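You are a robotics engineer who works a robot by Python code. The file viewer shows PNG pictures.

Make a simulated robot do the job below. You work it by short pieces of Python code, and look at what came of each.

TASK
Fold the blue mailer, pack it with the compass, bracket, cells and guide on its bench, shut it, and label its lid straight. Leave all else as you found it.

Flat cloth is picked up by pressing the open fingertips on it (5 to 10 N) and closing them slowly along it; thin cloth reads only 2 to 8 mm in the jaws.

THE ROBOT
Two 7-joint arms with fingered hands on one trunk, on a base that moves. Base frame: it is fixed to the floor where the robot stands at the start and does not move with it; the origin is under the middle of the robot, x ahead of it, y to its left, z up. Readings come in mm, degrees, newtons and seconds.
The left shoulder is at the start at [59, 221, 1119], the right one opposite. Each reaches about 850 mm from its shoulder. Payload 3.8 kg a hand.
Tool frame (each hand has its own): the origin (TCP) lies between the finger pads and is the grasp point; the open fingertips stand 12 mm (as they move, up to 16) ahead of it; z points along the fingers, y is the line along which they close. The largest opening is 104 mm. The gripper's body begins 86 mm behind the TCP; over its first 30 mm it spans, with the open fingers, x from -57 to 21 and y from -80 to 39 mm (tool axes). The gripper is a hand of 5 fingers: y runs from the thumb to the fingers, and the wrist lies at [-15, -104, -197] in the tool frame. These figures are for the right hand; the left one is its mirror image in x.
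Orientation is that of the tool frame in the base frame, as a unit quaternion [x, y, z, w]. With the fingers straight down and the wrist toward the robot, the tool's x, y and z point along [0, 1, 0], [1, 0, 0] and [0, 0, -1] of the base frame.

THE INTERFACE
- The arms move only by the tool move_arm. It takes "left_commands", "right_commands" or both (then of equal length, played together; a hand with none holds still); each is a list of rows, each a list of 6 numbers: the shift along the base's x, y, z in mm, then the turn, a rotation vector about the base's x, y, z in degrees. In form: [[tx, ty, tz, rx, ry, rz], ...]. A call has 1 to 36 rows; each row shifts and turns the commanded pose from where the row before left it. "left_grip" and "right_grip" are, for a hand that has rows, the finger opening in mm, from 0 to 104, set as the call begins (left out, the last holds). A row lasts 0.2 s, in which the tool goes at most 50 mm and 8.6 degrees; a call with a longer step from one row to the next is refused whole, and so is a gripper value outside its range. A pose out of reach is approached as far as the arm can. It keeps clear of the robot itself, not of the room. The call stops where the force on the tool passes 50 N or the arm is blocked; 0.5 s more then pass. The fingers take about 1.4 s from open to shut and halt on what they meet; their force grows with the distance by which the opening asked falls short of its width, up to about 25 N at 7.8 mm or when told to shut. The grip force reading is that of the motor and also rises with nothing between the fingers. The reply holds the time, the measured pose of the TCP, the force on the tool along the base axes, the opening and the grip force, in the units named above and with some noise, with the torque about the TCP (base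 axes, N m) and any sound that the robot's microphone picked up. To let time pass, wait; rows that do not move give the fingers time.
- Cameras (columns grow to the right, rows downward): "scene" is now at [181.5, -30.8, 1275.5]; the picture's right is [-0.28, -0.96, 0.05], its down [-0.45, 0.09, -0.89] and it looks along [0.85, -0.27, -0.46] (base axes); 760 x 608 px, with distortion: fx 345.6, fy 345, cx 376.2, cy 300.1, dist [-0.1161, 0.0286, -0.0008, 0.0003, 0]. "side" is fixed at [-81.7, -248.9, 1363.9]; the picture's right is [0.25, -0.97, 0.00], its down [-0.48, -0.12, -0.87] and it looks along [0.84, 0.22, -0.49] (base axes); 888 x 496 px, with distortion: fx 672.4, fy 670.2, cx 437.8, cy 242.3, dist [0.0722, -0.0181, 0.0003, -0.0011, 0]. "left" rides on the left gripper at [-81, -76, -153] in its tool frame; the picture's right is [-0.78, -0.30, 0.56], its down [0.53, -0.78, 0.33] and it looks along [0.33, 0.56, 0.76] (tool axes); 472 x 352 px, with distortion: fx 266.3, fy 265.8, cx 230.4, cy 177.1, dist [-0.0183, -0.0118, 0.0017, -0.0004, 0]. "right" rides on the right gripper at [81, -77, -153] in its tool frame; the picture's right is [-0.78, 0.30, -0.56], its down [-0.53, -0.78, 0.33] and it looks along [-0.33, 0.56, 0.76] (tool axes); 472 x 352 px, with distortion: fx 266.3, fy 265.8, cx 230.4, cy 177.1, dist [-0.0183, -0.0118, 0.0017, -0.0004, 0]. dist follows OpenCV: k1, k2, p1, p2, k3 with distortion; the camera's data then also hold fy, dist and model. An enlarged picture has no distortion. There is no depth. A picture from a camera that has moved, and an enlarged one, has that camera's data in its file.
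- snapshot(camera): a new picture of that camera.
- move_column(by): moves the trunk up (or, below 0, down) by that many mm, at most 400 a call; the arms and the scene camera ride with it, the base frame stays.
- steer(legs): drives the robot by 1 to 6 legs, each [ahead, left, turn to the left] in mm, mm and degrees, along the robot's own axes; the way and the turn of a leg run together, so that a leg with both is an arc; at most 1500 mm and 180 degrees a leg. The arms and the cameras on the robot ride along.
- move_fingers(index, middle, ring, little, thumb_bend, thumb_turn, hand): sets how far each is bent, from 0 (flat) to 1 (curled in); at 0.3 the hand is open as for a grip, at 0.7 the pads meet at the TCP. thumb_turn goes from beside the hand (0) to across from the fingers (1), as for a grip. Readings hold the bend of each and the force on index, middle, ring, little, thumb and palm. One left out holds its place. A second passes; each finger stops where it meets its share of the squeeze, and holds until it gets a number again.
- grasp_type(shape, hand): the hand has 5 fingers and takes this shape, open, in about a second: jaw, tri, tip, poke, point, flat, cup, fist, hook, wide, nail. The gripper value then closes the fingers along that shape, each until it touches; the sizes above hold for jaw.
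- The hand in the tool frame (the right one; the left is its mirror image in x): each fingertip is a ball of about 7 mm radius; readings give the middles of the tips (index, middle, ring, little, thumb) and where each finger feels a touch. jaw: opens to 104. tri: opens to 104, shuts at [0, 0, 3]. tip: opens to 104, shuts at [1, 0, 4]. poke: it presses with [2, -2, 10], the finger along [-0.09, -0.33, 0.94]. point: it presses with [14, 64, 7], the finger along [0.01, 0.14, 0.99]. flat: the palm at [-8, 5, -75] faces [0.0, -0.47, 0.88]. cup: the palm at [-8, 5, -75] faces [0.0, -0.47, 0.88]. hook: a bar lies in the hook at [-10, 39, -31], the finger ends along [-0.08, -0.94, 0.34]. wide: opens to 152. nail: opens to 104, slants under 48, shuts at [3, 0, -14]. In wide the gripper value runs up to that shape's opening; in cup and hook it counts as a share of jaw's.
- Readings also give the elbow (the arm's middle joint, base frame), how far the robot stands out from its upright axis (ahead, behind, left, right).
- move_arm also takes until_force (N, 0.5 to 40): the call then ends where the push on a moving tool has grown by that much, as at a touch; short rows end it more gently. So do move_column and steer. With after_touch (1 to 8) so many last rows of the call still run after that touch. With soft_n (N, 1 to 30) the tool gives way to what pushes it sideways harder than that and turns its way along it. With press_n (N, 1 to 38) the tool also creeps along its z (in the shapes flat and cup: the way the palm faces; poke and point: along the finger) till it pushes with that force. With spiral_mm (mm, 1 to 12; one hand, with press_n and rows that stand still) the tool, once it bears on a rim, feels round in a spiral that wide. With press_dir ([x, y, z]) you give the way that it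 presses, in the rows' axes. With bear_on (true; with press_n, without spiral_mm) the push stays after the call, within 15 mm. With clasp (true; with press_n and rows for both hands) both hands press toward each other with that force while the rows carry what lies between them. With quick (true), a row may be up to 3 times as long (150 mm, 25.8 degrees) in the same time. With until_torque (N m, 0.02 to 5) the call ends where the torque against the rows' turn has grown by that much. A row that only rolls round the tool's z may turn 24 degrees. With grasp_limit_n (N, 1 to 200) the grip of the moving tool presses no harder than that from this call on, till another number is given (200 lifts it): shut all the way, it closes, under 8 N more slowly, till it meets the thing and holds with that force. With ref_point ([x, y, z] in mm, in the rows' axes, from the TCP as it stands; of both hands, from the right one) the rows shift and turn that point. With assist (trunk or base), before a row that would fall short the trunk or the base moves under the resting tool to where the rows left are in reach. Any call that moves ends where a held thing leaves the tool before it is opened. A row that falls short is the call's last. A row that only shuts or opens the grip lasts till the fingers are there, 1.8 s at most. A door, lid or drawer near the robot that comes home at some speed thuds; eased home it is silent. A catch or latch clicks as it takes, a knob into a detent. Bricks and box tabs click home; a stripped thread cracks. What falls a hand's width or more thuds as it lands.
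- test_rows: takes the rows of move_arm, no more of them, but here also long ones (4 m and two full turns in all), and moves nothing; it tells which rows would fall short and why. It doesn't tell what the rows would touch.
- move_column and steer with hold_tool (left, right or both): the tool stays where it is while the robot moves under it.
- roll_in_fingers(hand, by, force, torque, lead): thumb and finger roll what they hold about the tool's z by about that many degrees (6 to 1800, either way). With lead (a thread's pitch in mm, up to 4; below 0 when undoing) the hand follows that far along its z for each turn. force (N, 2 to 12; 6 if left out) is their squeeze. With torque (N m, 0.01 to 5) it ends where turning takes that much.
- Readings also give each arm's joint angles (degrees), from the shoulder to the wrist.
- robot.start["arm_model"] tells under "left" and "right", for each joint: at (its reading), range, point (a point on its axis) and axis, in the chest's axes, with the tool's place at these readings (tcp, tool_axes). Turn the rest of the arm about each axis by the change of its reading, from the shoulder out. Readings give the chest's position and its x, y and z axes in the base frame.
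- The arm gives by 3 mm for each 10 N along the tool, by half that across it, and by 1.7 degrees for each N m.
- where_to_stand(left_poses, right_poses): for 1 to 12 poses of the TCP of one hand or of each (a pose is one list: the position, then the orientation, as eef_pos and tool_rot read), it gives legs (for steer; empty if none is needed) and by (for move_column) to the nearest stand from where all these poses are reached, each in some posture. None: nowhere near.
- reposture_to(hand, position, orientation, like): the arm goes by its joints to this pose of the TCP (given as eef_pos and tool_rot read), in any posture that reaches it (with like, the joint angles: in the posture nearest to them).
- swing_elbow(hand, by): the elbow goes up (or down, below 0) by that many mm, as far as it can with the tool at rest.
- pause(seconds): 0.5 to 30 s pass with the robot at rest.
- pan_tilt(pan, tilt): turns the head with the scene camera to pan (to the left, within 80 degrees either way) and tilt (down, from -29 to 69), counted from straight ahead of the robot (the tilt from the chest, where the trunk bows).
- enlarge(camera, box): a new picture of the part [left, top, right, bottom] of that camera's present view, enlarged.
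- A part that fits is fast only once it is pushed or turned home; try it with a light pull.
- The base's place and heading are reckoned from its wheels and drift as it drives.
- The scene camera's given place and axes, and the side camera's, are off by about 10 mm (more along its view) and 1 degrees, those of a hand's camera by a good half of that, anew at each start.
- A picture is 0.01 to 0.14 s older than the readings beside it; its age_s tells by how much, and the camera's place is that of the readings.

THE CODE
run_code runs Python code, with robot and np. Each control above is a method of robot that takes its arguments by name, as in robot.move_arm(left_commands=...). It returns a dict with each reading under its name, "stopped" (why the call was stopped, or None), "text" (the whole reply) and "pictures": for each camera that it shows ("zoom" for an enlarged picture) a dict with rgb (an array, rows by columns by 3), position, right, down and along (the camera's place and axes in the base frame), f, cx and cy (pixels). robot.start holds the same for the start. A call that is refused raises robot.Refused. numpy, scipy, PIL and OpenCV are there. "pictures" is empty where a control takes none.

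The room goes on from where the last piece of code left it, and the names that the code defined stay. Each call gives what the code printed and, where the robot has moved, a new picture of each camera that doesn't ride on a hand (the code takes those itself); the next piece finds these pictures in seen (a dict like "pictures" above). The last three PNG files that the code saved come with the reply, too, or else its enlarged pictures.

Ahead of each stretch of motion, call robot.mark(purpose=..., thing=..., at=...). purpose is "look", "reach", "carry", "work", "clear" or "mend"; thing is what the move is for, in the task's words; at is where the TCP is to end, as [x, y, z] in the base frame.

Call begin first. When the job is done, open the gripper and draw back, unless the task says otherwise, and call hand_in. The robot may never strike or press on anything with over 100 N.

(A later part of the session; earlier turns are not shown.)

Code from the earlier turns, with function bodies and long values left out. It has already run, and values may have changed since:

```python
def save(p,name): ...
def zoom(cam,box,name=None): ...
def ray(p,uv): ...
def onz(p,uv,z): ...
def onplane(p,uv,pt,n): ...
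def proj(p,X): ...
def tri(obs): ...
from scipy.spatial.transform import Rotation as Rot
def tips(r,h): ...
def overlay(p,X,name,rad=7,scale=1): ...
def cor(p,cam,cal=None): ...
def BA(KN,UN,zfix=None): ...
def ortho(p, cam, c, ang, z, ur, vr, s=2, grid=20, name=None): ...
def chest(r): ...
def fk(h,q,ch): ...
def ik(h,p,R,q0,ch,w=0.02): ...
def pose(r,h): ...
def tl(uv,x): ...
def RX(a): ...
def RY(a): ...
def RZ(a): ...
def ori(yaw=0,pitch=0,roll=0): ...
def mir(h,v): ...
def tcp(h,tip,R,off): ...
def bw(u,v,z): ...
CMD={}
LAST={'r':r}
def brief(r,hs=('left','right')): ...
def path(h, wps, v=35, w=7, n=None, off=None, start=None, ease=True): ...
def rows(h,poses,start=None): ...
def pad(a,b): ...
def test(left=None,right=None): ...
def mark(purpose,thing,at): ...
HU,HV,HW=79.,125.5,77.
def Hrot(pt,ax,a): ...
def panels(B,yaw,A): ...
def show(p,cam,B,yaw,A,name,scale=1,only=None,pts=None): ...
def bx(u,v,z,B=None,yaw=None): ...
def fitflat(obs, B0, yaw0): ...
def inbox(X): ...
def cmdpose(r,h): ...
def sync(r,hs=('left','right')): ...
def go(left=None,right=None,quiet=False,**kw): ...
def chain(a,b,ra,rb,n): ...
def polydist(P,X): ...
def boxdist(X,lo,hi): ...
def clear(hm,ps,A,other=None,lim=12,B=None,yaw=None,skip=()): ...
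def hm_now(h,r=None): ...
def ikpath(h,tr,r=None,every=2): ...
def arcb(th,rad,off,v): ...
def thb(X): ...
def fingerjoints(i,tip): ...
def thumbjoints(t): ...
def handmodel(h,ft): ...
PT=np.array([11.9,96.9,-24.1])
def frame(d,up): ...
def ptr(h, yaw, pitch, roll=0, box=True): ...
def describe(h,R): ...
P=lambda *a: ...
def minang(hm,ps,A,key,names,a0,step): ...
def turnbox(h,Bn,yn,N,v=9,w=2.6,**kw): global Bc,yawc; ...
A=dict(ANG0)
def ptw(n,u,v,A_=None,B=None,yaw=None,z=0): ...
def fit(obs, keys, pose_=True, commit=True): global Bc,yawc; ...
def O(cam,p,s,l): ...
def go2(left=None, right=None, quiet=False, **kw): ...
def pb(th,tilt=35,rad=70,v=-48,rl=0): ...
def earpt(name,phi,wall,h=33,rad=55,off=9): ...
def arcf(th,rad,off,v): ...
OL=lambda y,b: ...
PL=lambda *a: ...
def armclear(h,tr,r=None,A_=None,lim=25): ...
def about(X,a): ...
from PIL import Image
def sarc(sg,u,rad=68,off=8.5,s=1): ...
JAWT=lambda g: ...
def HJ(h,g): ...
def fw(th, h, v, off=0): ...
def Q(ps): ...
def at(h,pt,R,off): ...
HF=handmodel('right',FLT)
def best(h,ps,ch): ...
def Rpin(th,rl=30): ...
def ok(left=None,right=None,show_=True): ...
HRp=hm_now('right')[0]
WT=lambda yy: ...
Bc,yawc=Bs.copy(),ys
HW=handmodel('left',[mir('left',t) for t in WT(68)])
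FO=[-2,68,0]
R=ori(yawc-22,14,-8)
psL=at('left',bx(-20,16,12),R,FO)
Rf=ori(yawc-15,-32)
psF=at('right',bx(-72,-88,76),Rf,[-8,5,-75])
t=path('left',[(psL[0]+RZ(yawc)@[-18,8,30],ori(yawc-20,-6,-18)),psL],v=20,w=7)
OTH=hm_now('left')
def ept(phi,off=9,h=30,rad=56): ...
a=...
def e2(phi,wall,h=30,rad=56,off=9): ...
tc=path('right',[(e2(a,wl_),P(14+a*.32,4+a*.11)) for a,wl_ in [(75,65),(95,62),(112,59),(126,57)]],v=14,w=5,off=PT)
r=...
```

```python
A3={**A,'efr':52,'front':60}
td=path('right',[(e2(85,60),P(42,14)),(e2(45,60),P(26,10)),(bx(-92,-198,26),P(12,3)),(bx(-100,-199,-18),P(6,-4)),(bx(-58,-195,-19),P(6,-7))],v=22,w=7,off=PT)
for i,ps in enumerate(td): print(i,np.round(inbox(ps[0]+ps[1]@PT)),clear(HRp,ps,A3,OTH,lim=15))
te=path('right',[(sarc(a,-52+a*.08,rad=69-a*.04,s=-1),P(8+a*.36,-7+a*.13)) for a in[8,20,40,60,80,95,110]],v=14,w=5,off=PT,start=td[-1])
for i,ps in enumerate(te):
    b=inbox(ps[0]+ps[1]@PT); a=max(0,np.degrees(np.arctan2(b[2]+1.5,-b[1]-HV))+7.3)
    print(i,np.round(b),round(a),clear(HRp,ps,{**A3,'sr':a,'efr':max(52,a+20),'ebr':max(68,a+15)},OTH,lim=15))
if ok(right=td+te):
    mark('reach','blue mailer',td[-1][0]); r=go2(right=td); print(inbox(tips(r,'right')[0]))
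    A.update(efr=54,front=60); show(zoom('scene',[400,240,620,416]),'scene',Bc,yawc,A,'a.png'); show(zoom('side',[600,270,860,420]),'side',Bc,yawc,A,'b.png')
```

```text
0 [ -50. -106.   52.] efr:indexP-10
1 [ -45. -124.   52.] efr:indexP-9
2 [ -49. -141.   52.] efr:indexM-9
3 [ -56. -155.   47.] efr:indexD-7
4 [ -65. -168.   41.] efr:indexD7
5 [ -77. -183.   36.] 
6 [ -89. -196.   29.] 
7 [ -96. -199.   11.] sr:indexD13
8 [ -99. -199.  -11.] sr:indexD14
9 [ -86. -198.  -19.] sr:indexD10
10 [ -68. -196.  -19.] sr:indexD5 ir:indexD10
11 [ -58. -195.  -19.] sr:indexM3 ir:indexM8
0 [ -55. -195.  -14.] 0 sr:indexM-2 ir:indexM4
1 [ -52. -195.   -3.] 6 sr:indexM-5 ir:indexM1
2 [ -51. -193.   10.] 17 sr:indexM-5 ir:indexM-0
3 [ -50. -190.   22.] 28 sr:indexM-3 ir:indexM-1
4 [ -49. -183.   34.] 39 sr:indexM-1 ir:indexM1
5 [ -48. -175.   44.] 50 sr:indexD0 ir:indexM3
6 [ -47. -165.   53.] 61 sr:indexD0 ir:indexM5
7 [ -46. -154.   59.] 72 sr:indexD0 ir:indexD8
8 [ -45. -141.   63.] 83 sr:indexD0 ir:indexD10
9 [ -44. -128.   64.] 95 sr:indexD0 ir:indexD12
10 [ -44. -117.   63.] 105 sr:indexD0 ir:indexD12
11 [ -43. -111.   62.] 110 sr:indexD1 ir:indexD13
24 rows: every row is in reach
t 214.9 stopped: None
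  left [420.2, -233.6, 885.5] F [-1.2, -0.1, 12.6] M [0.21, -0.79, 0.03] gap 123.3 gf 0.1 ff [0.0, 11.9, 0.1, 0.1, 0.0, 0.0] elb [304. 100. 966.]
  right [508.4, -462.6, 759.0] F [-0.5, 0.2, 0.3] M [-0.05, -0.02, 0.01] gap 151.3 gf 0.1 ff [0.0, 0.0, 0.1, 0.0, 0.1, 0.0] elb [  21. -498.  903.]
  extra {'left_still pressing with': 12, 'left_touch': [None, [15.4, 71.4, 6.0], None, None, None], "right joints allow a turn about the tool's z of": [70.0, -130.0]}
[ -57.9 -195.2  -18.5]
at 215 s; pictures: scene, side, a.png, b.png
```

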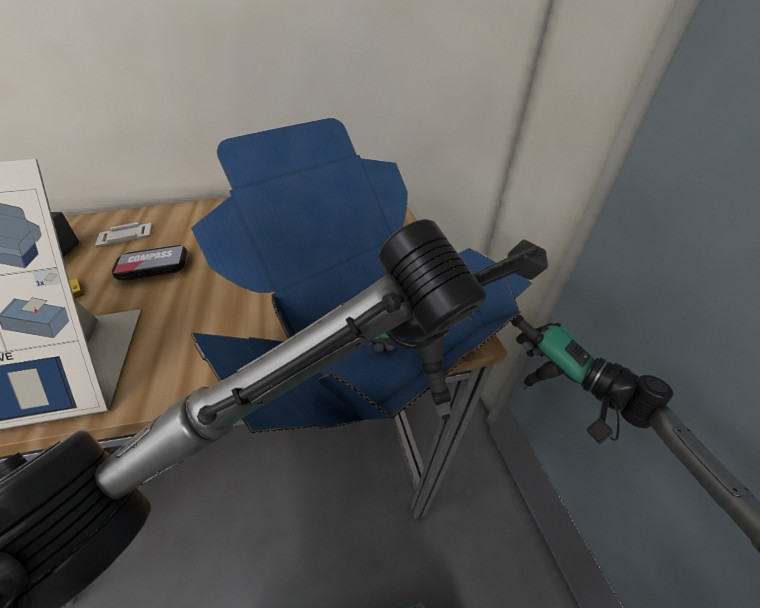

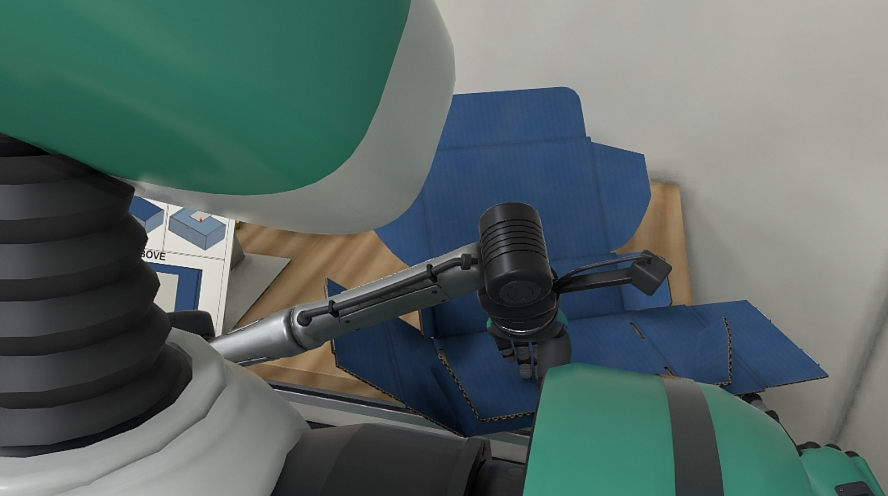

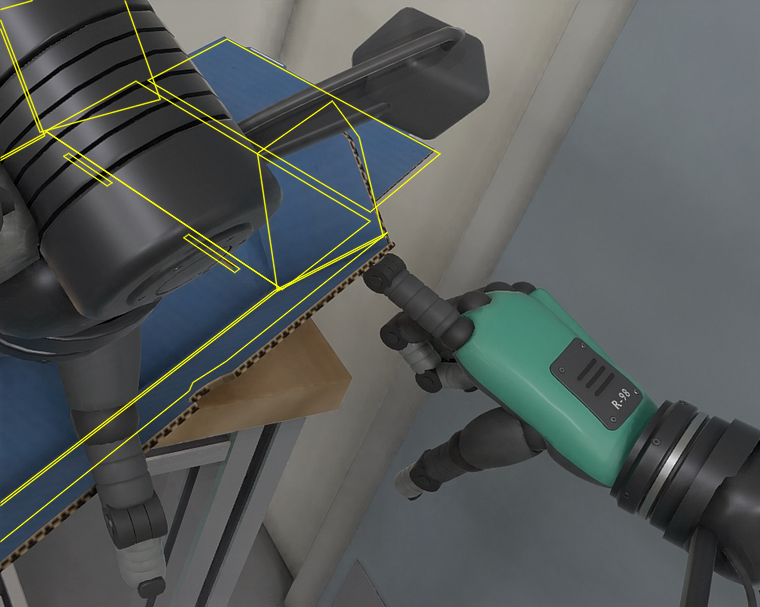

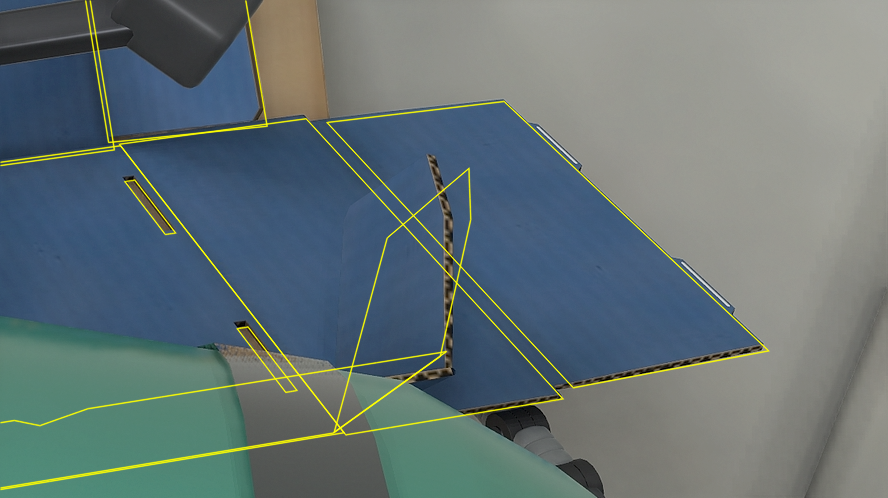

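```python
A.update(efr=64,front=54)
hl=hm_now('left'); c=clear(hl[0],hl[1],{**A,'sr':108},None,lim=30); print(c, inbox(hl[1][0]+hl[1][1]@mir('left',[88,-84,-166])))
if 'ir:cam-' not in c:
    mark('work','blue mailer',te[-1][0]); r=go2(right=te); print(inbox(tips(r,'right')[0]))
    A.update(sr=102,efr=110,ebr=108); show(zoom('side',[560,200,860,420]),'side',Bc,yawc,A,'b.png')
```

```text
base:middleD-0 front:thumb3 table:middleD2 [-147.5   -3.9  212.9]
right off by [ 3.1 -0.2  2.1]
t 217.9 stopped: None
  left [420.6, -233.3, 885.4] F [-1.7, 0.4, 10.8] M [0.26, -0.77, 0.09] gap 123.6 gf 0.0 ff [0.0, 11.4, 0.0, 0.0, 0.1, 0.0] elb [304. 100. 966.]
  right [512.9, -420.5, 857.8] F [2.6, -1.7, 5.1] M [0.43, 0.19, -0.26] gap 154.9 gf 4.6 ff [9.1, 0.0, 0.0, 0.0, 0.0, 0.0] elb [ 136. -546.  978.]
  extra {'left_still pressing with': 12, 'left_touch': [None, [15.1, 71.3, 5.2], None, None, None], 'right_touch': [[10.8, 104.8, -25.8], None, None, None, None], "right joints allow a turn about the tool's z of": [60.0, -100.0]}
[ -37.9 -117.3   71.5]
at 218 s; pictures: scene, side, b.png
```

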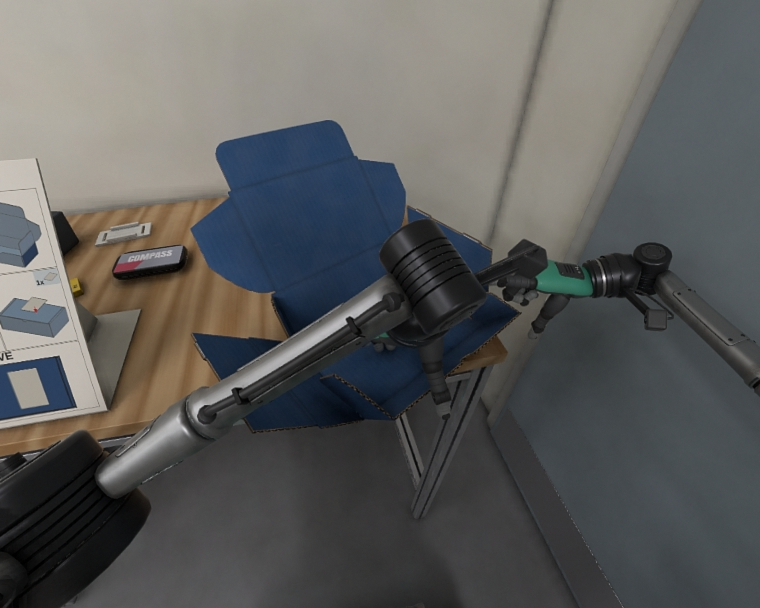

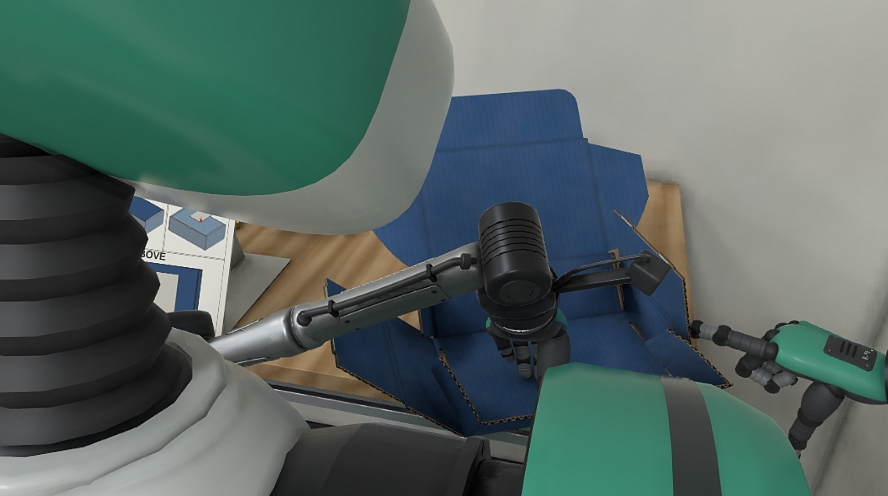

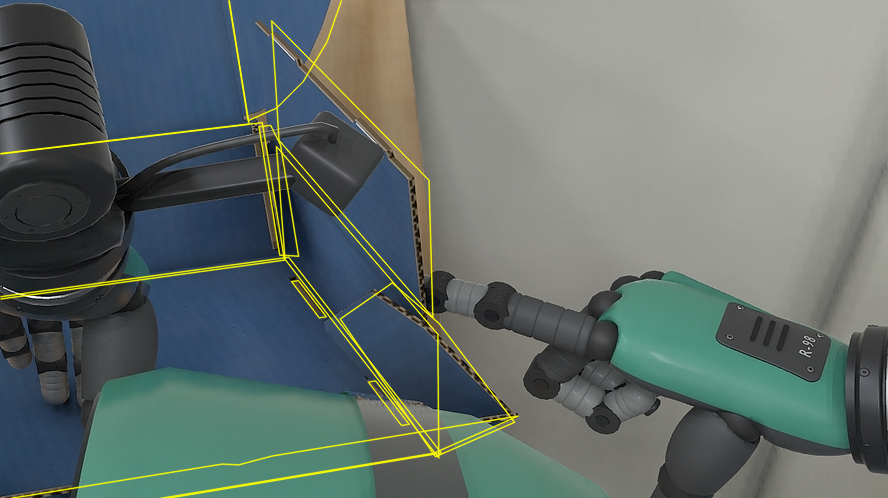

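```python
CMD['right']=pose(r,'right'); OTH=hm_now('left')
A4={**A,'sr':47,'efr':62,'ebr':68}
tf=path('right',[(sarc(85,-45,rad=66,s=-1),P(38,5)),(sarc(62,-55,rad=66,s=-1),P(28,3)),(sarc(44,-70,rad=66,s=-1),P(18,2)),(bx(-108,-188,52),P(10,2)),(bx(-132,-182,100),P(2,0)),(bx(-120,-168,135),P(-4,-3))],v=22,w=6,off=PT)
for i,ps in enumerate(tf): print(i,np.round(inbox(ps[0]+ps[1]@PT)),clear(HRp,ps,A4,OTH,lim=15))
print(clear(HF,tf[-1],A4,OTH,lim=40))
if ok(right=tf):
    mark('reach','blue mailer',psF[0]); r=go2(right=tf)
    r=robot.grasp_type(shape='flat',hand='right'); LAST['r']=r; print(r['right_fingertips'],r['right_bend'])
    A.update(sr=47,efr=62,ebr=68); show(zoom('side',[560,200,860,420]),'side',Bc,yawc,A,'b.png'); show(zoom('scene',[380,170,680,410]),'scene',Bc,yawc,A,'a.png')
```

```text
0 [ -41. -121.   66.] efr:indexP-11 sr:middleP-2 ir:ringP-3
1 [ -43. -135.   64.] efr:indexM-9 sr:middleP9 ir:middleP10
2 [ -48. -149.   61.] efr:indexD-8 sr:indexP8 ir:indexP7
3 [ -54. -163.   54.] efr:indexD3 sr:indexM-3 ir:indexM-2
4 [ -61. -172.   44.] sr:indexM-7 ir:indexM-0
5 [ -73. -181.   38.] sr:indexD4 ir:indexD9
6 [ -92. -187.   44.] sr:indexD10
7 [-111. -188.   54.] 
8 [-123. -185.   72.] 
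9 [-131. -182.   91.] 
10 [-131. -180.  112.] 
11 [-125. -172.  128.] 
12 [-120. -168.  135.] 

13 rows: every row is in reach
right off by [-2.5  1.  -4. ]
t 221.3 stopped: None
  left [419.9, -233.7, 885.8] F [-1.5, 1.0, 12.6] M [0.28, -0.84, 0.08] gap 123.1 gf 0.0 ff [0.0, 12.8, 0.1, 0.0, 0.0, 0.0] elb [302. 100. 962.]
  right [427.0, -461.5, 911.7] F [0.0, -0.5, 0.1] M [0.01, -0.04, 0.02] gap 151.9 gf 0.0 ff [0.1, 0.1, 0.1, 0.0, 0.0, 0.0] elb [ -93. -527. 1019.]
  extra {'left_still pressing with': 12, 'left_touch': [None, [16.0, 70.7, 6.0], None, None, None], "right joints allow a turn about the tool's z of": [10.0, -180.0]}
[[11.8, 96.7, -24.2], [-11.1, 102.6, -15.5], [-31.5, 88.7, -15.0], [-55.3, 65.2, -26.9], [48.6, 52.2, -46.6]] [0.0, 0.03, 0.08, 0.17, 0.32, 0.13]
at 222 s; pictures: scene, side, b.png, a.png
```

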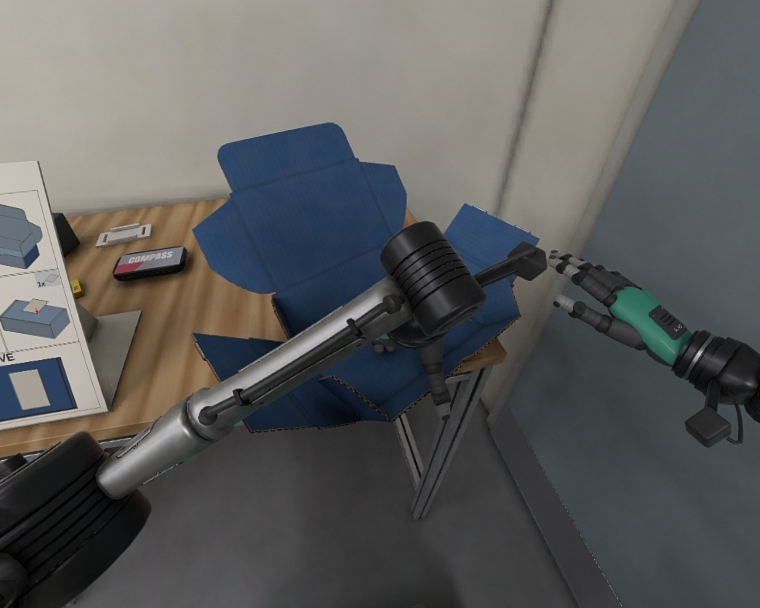

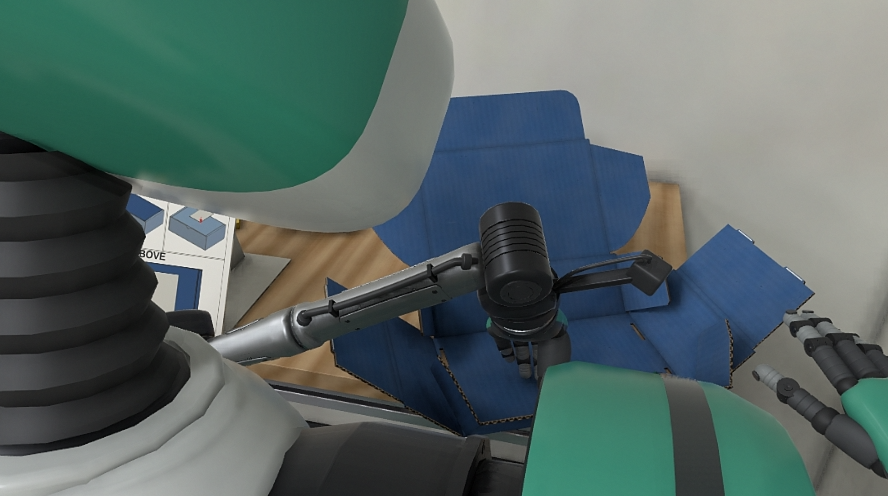

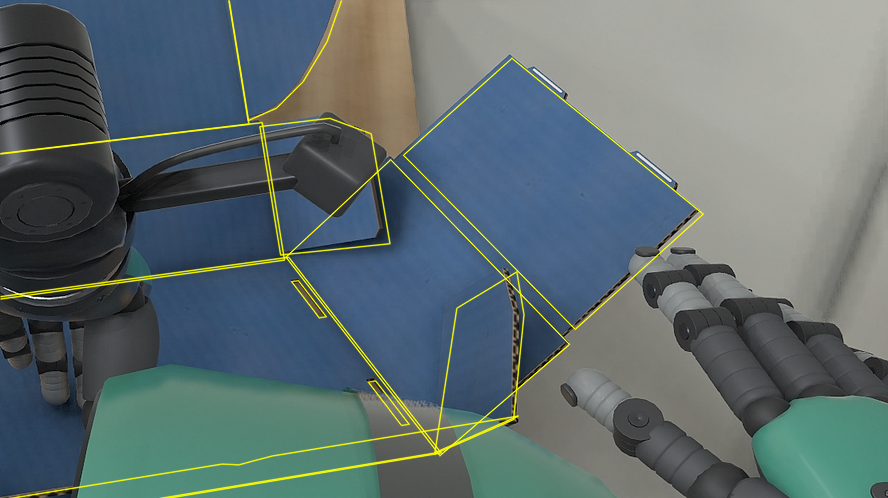

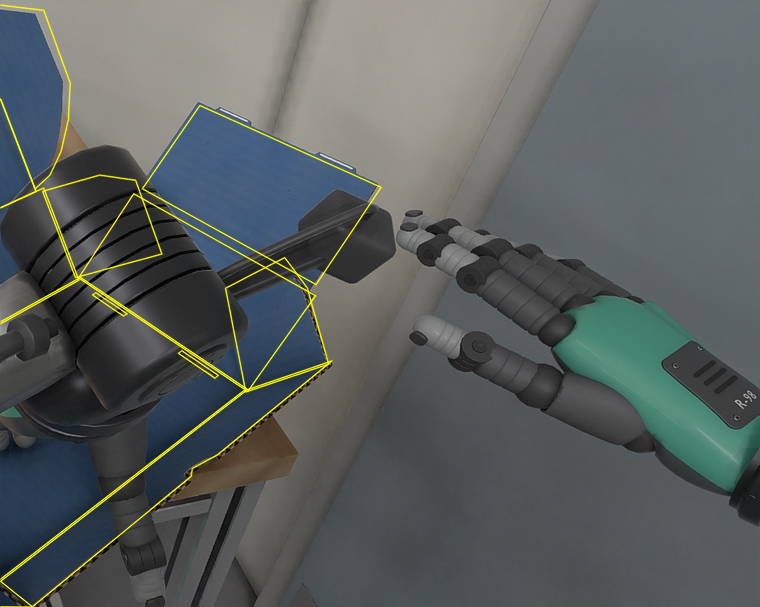

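```python
A.update(sr=48,efr=65,back=51)
ftL=[list(t) for t in r['left_fingertips']]; pl=pose(r,'left'); print(r['left_bend'])
for b in(.4,.5,.55,.6,.65,.7):
    g=104*(0.7-b)/.4; tt=mir('left',JAWT(g)[4]); hm=handmodel('left',ftL[:4]+[tt])
    a=minang(hm,pl,A,'front',['front'],54,.5); print(b,np.round(inbox(pl[0]+pl[1]@tt)),a,clear(hm,pl,{**A,'front':a,'efl':88},None,lim=10))
```

```text
[0.26, 0.25, 0.24, 0.18, 0.0, 0.99]
0.4 [-127.   56.   27.] 72.5 base:middleD1 front:thumb0 table:middleD4
0.5 [-115.   51.   23.] 77.0 base:middleD1 front:thumb0 table:middleD4
0.55 [-109.   49.   22.] 79.5 base:middleD1 front:thumb0 table:middleD4
0.6 [-103.   46.   22.] 82.0 base:middleD1 front:thumb0 table:middleD4
0.65 [-97.  44.  21.] 83.5 base:middleD1 front:thumb0 table:middleD4
0.7 [-91.  42.  22.] 85.5 base:middleD1 front:thumb0 table:middleD4
at 222 s; pictures: none, as the robot has not moved
```

```python
mark('work','blue mailer',pl[0])
r=robot.move_fingers(thumb_bend=0.64,hand='left'); LAST['r']=r; brief(r); print(r['left_bend'],r['left_fingertips'],inbox(tips(r,'left')))
A.update(front=83,efl=82,efr=82)
show(robot.snapshot(camera='left')['pictures']['left'],'left',Bc,yawc,A,'a.png',2); show(zoom('side',[330,230,830,470]),'side',Bc,yawc,A,'b.png'); show(robot.snapshot(camera='right')['pictures']['right'],'right',Bc,yawc,A,'c.png',2)
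```

```text
t 223.6 stopped: None
  left [418.2, -235.9, 887.3] F [-4.0, -1.2, 13.8] M [0.28, -0.5, 0.18] gap 101.2 gf 7.5 ff [0.0, 7.2, 0.0, 0.1, 8.8, 0.0] elb [304.  98. 967.]
  right [426.5, -461.8, 912.2] F [0.5, -0.2, 0.1] M [-0.03, -0.04, -0.01] gap 0.0 gf 0.1 ff [0.0, 0.0, 0.0, 0.0, 0.0, 0.0] elb [ -93. -527. 1019.]
  extra {'left_mean force': [-3.89, -0.19, 13.41], 'left_touch': [None, [15.7, 76.5, 4.2], None, None, [-0.1, -37.8, -25.7]], 'right_mean force': [-0.12, 0.47, 0.05]}
[0.26, 0.22, 0.24, 0.18, 0.33, 0.98] [[-6.5, 66.5, -2.7], [9.2, 73.7, -1.6], [28.5, 69.3, -5.1], [42.8, 66.0, -25.1], [0.6, -49.2, 4.1]] [[ -27.1    7.2   12.6]
 [ -15.5   19.1    7.7]
 [ -11.9   38.8    9.4]
 [  -4.8   54.3   27.4]
 [-130.9   55.9   31. ]]
at 224 s; pictures: scene, side, a.png, b.png, c.png
```

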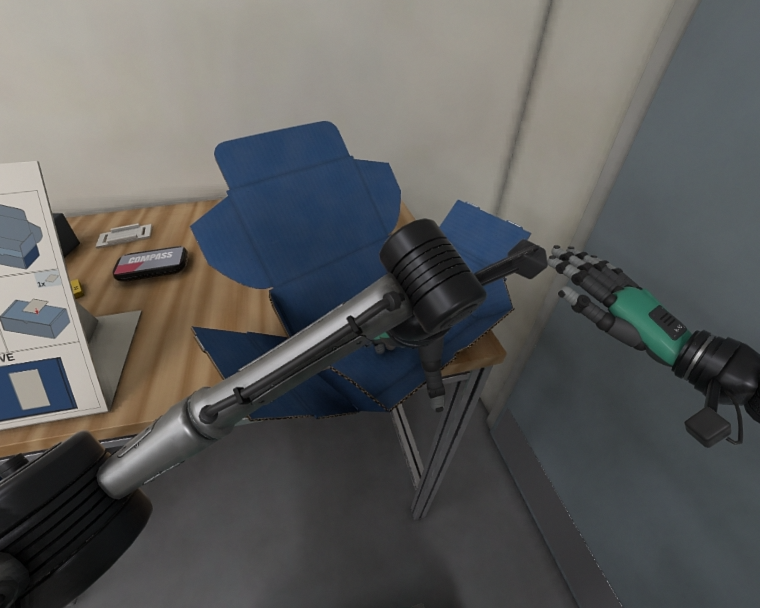

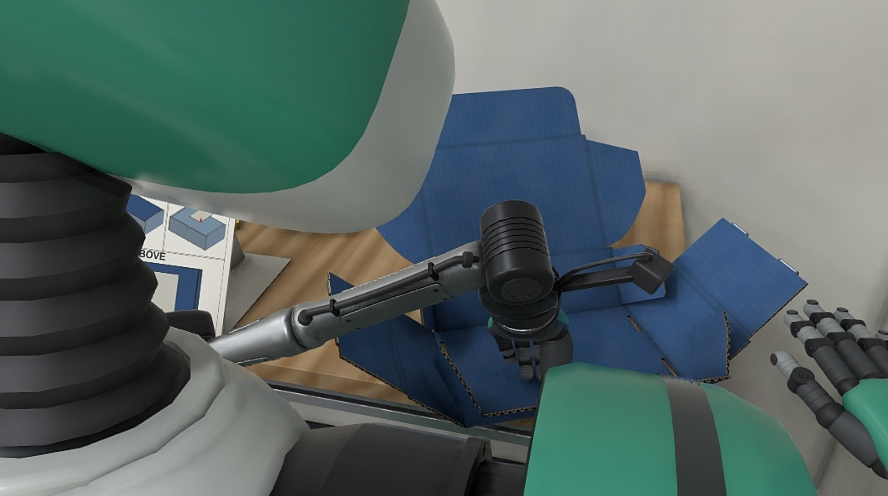

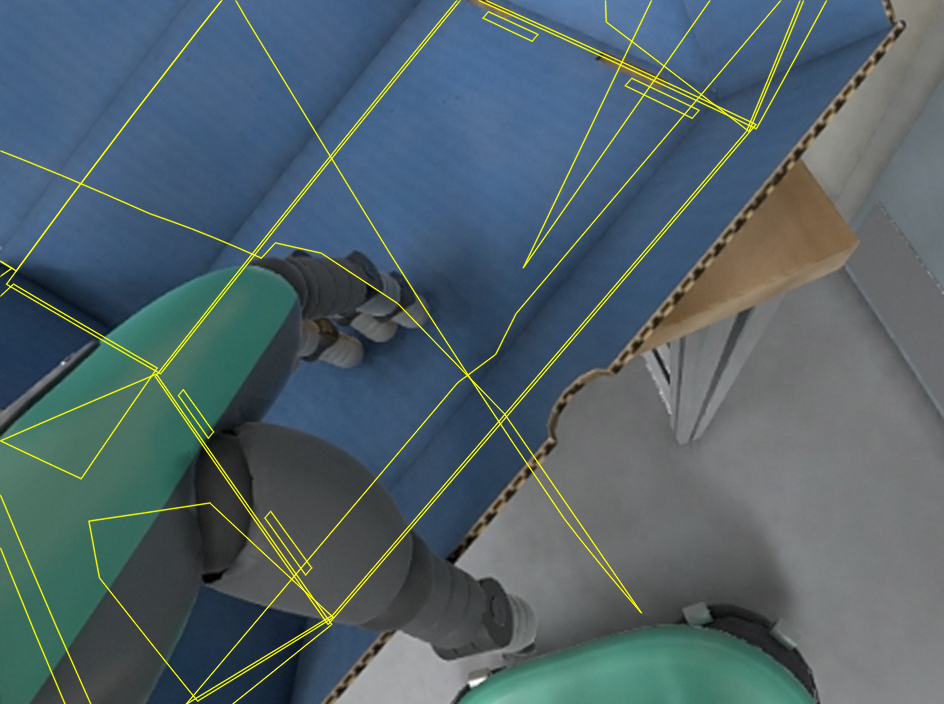

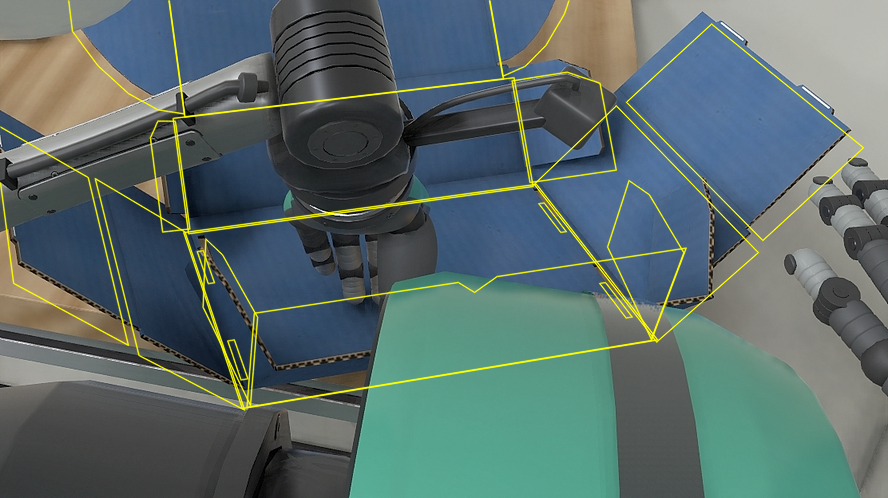

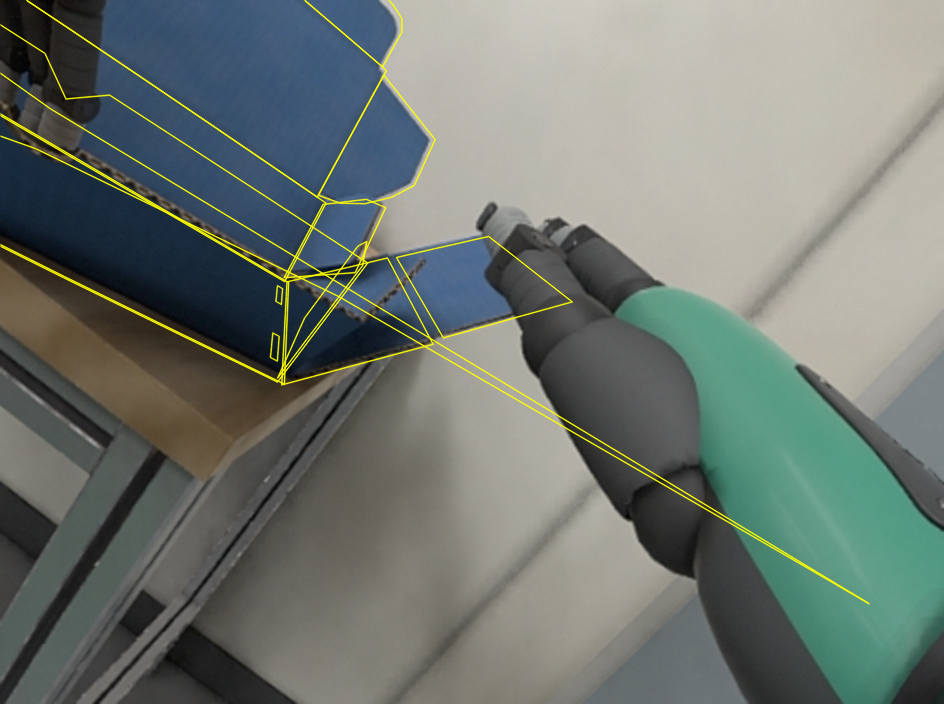

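```python
z1=zoom('side',[590,200,850,400],'a.png'); z2=zoom('side',[310,250,570,440],'b.png'); z3=robot.snapshot(camera='left')['pictures']['left']; Image.fromarray(z3['rgb']).resize((944,704),Image.BICUBIC).save('c.png')
```

```text
at 224 s; pictures: a.png, b.png, c.png
```

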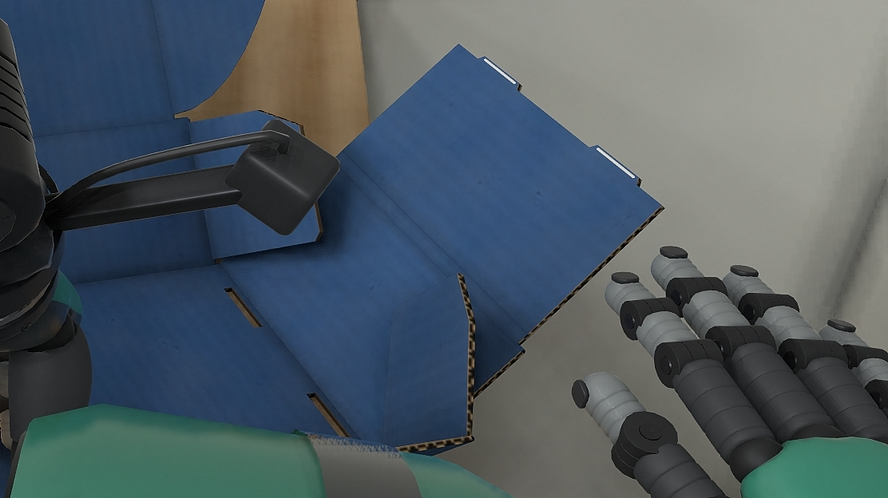

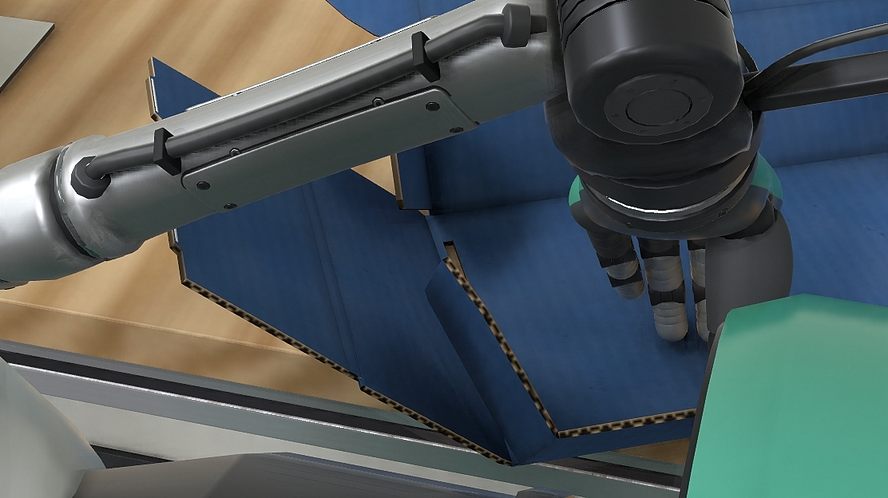

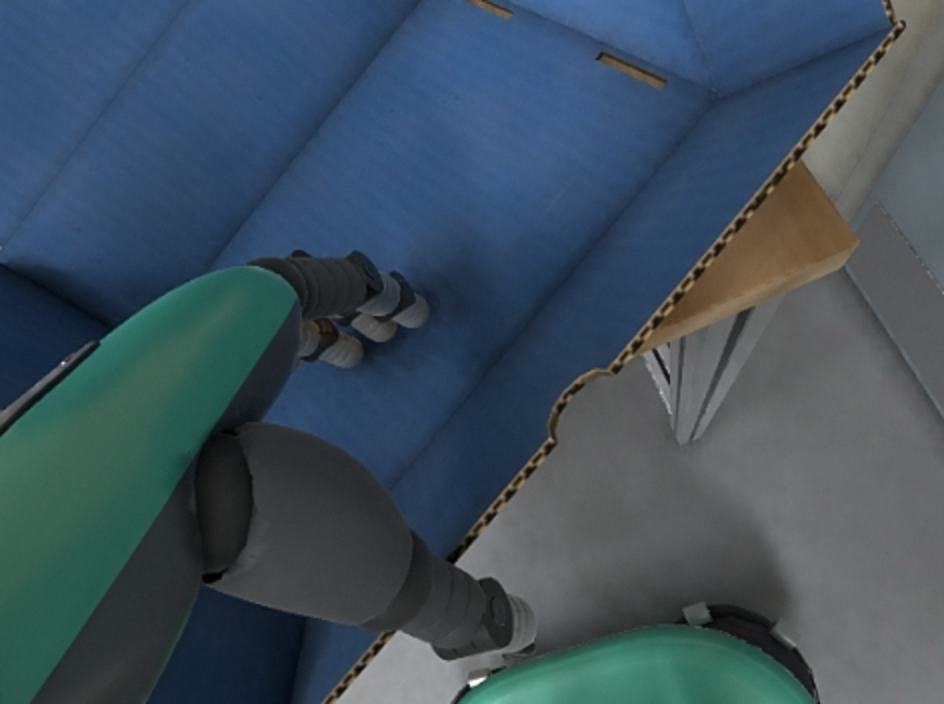

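```python
A.update(front=52,efl=69,efr=65)
obs=O('side',z1,1,[(243,307,'base',42,-119),(459,44,'ir',74,-284),(662,207,'ir',-74,-284),(523,349,'sr',-80,-203),(470,438,'front',-156,-122.5),(461,274,'efr',-139,-197),(176,119,'back',156,-122.5)][:6])
obs+=O('side',z2,1,[(153,57,'il',74,284),(186,279,'il',-74,284),(363,380,'sl',-80,203),(558,433,'front',-156,122.5),(449,261,'efl',-139,197),(512,460,'base',-80,125.5)])
obs+=O('left',z3,2,[(632,70,'base',-42,-119),(896,24,'front',-156,-122.5)])
fit(obs,['sl','sr','front','efr','efl'])
print(inbox(tips(r,'left')))
sync(r,['left']); pL,RL=CMD['left']; tipM=tips(r,'left')[1]
def rotabout(ps,c,ax,a):
    M=Rot.from_rotvec(np.radians(a)*np.array(ax)/np.linalg.norm(ax)).as_matrix(); return (c+M@(ps[0]-c),M@ps[1])
axv=RZ(yawc-10)@[0,1,0]
tl_=[rotabout(CMD['left'],tipM,axv,a) for a in (1.5,3.5,6,8.5,11,12)]
ok(left=tl_); print(r['left_joint angles'])
for b in(.4,.5,.6,.64,.7,.75):
    g=104*(0.7-b)/.4; tt=mir('left',JAWT(g)[4]); hm=handmodel('left',[list(t) for t in r['left_fingertips'][:4]]+[tt]); ps=rotabout(pose(r,'left'),tipM,axv,12)
    a=minang(hm,ps,A,'front',['front'],52,.5); print(b,np.round(inbox(ps[0]+ps[1]@tt)),a,clear(hm,ps,{**A,'front':a,'efl':88},None,lim=10))
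```

```text
fit [ 529.1 -227.7  863.3] 27.0 {'sl': np.float64(42.0), 'sr': np.float64(47.5), 'front': np.float64(50.2), 'efr': np.float64(66.5), 'efl': np.float64(69.6)} res [-0.2 -0.8 -0.  -0.2  0.6  0.  -0.4  0.   0.7 -0.3  0.  -0.2 -0.6 -0.9 -0.1  0.1  0.4  0.9 -0.1  0.1 -0.5 -1.  -0.   0.3  0.  -0.2  0.8  0.4]
[[ -44.2   12.5   12.6]
 [ -32.5   24.3    7.7]
 [ -28.8   44.     9.4]
 [ -21.6   59.5   27.4]
 [-147.7   61.8   31. ]]
6 rows: every row is in reach
[64.4, -3.4, -64.5, 97.6, 29.2, -107.6, 82.2]
0.4 [-139.   59.   54.] 52 base:middleD1 front:thumbD2 table:middleD4
0.5 [-129.   54.   47.] 59.5 base:middleD1 front:thumb0 table:middleD4
0.6 [-118.   50.   43.] 68.5 base:middleD1 front:thumb0 table:middleD4
0.64 [-113.   48.   41.] 71.0 base:middleD1 front:thumb0 table:middleD4
0.7 [-105.   45.   40.] 74.5 base:middleD1 front:thumb0 table:middleD4
0.75 [-99.  43.  38.] 77.0 base:middleD1 front:thumb0 table:middleD4
at 224 s; pictures: scene, side
```

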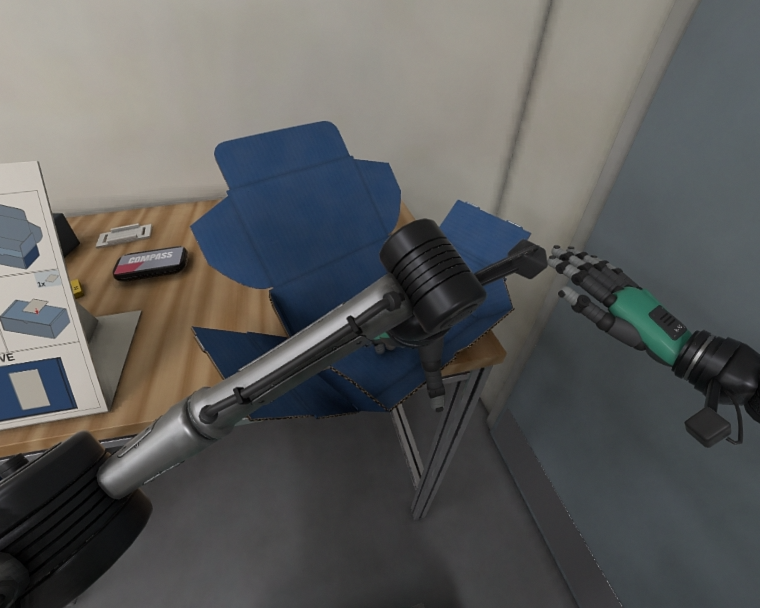

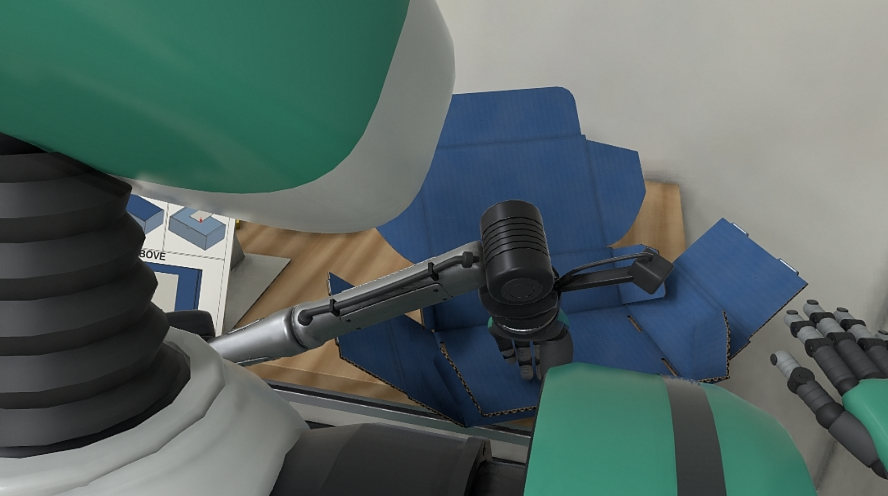

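```python
tl_=[rotabout(CMD['left'],tipM,axv,a) for a in (1.5,3.5,6,8.5,10.5,11.5,11.5,11.5)]
mark('mend','blue mailer',tl_[-1][0]); r=go(left=tl_,press_n=12,press_dir=[0,0,-1],bear_on=True); print(r['left_bend'],r['left_fingertips'],inbox(tips(r,'left')))
A.update(front=71,efl=75,efr=75)
show(robot.snapshot(camera='left')['pictures']['left'],'left',Bc,yawc,A,'a.png',2); show(zoom('side',[330,230,830,470]),'side',Bc,yawc,A,'b.png')
```

```text
t 225.6 stopped: None
  left [424.5, -232.5, 901.2] F [-1.4, 0.7, 15.0] M [0.3, -0.93, 0.11] gap 66.8 gf 7.8 ff [0.0, 12.3, 0.0, 0.0, 2.9, 0.0] elb [304.  95. 967.]
  right [427.4, -459.6, 911.8] F [-0.5, 0.4, -0.2] M [-0.02, 0.02, -0.01] gap 0.0 gf 0.0 ff [0.0, 0.0, 0.0, 0.0, 0.0, 0.0] elb [ -93. -527. 1019.]
  extra {'left_mean force': [-1.22, 1.4, 15.01], 'left_still pressing with': 12, 'left_touch': [None, [13.9, 76.5, 4.9], None, None, [0.5, -12.4, -35.4]], 'right_mean force': [0.31, 0.2, -0.51], "left joints allow a turn about the tool's z of": [160.0, -70.0]}
[0.26, 0.23, 0.24, 0.18, 0.32, 1.0] [[-6.5, 66.5, -2.7], [10.0, 71.3, -2.0], [28.5, 69.3, -5.1], [42.8, 66.0, -25.1], [-0.3, -14.2, 6.9]] [[ -40.1   13.2   15.1]
 [ -31.1   26.8    9.7]
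 [ -25.6   44.8   10.1]
 [ -15.2   59.8   26.9]
 [-110.4   48.    37.4]]
at 226 s; pictures: scene, side, a.png, b.png
```

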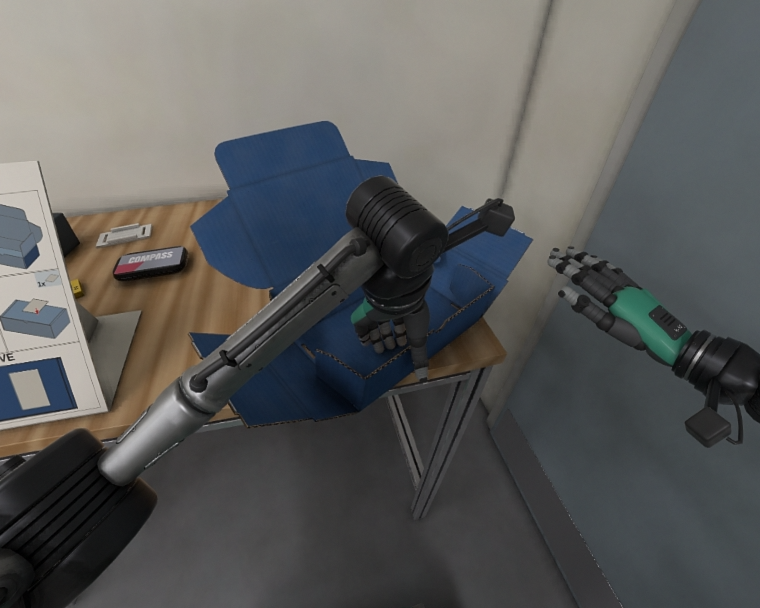

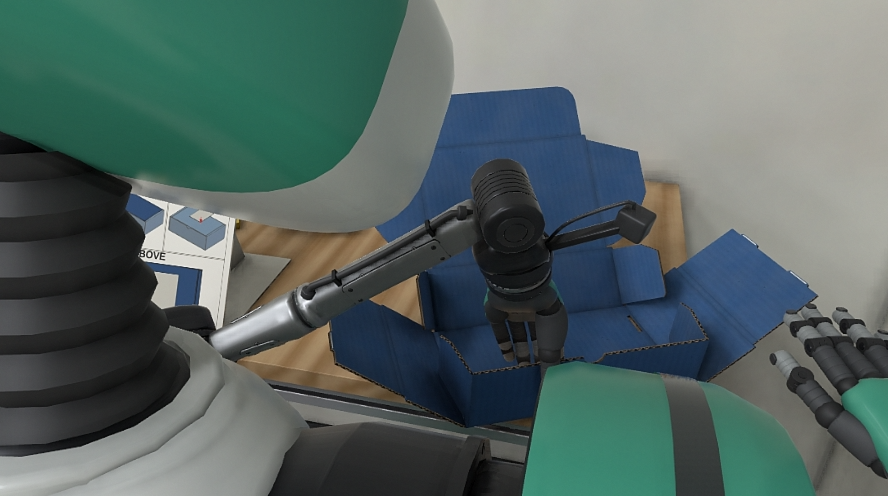

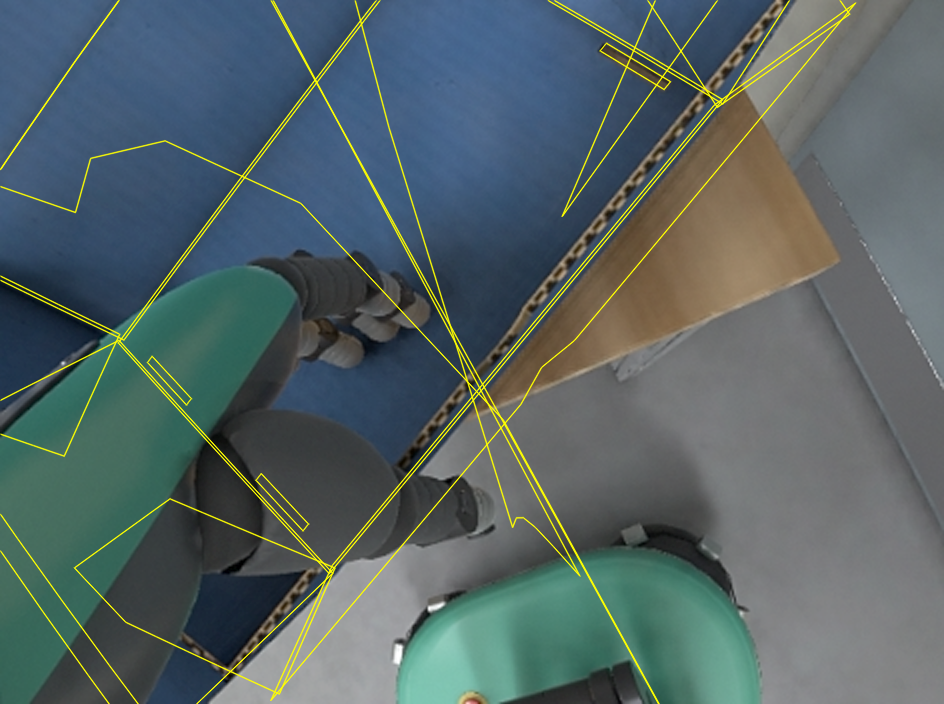

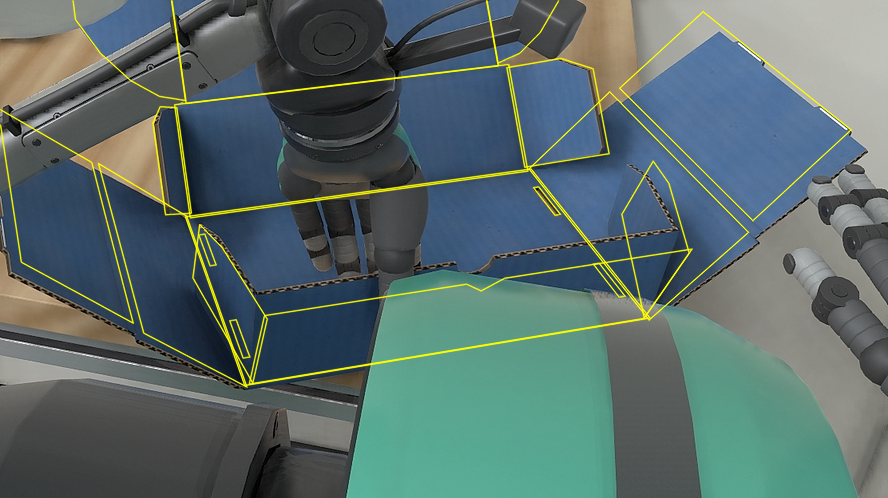

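```python
z1=zoom('side',[590,200,850,400],'a.png'); z2=zoom('side',[310,270,550,440],'b.png'); z3=zoom('scene',[180,290,400,466],'c.png')
```

```text
at 226 s; pictures: a.png, b.png, c.png
```

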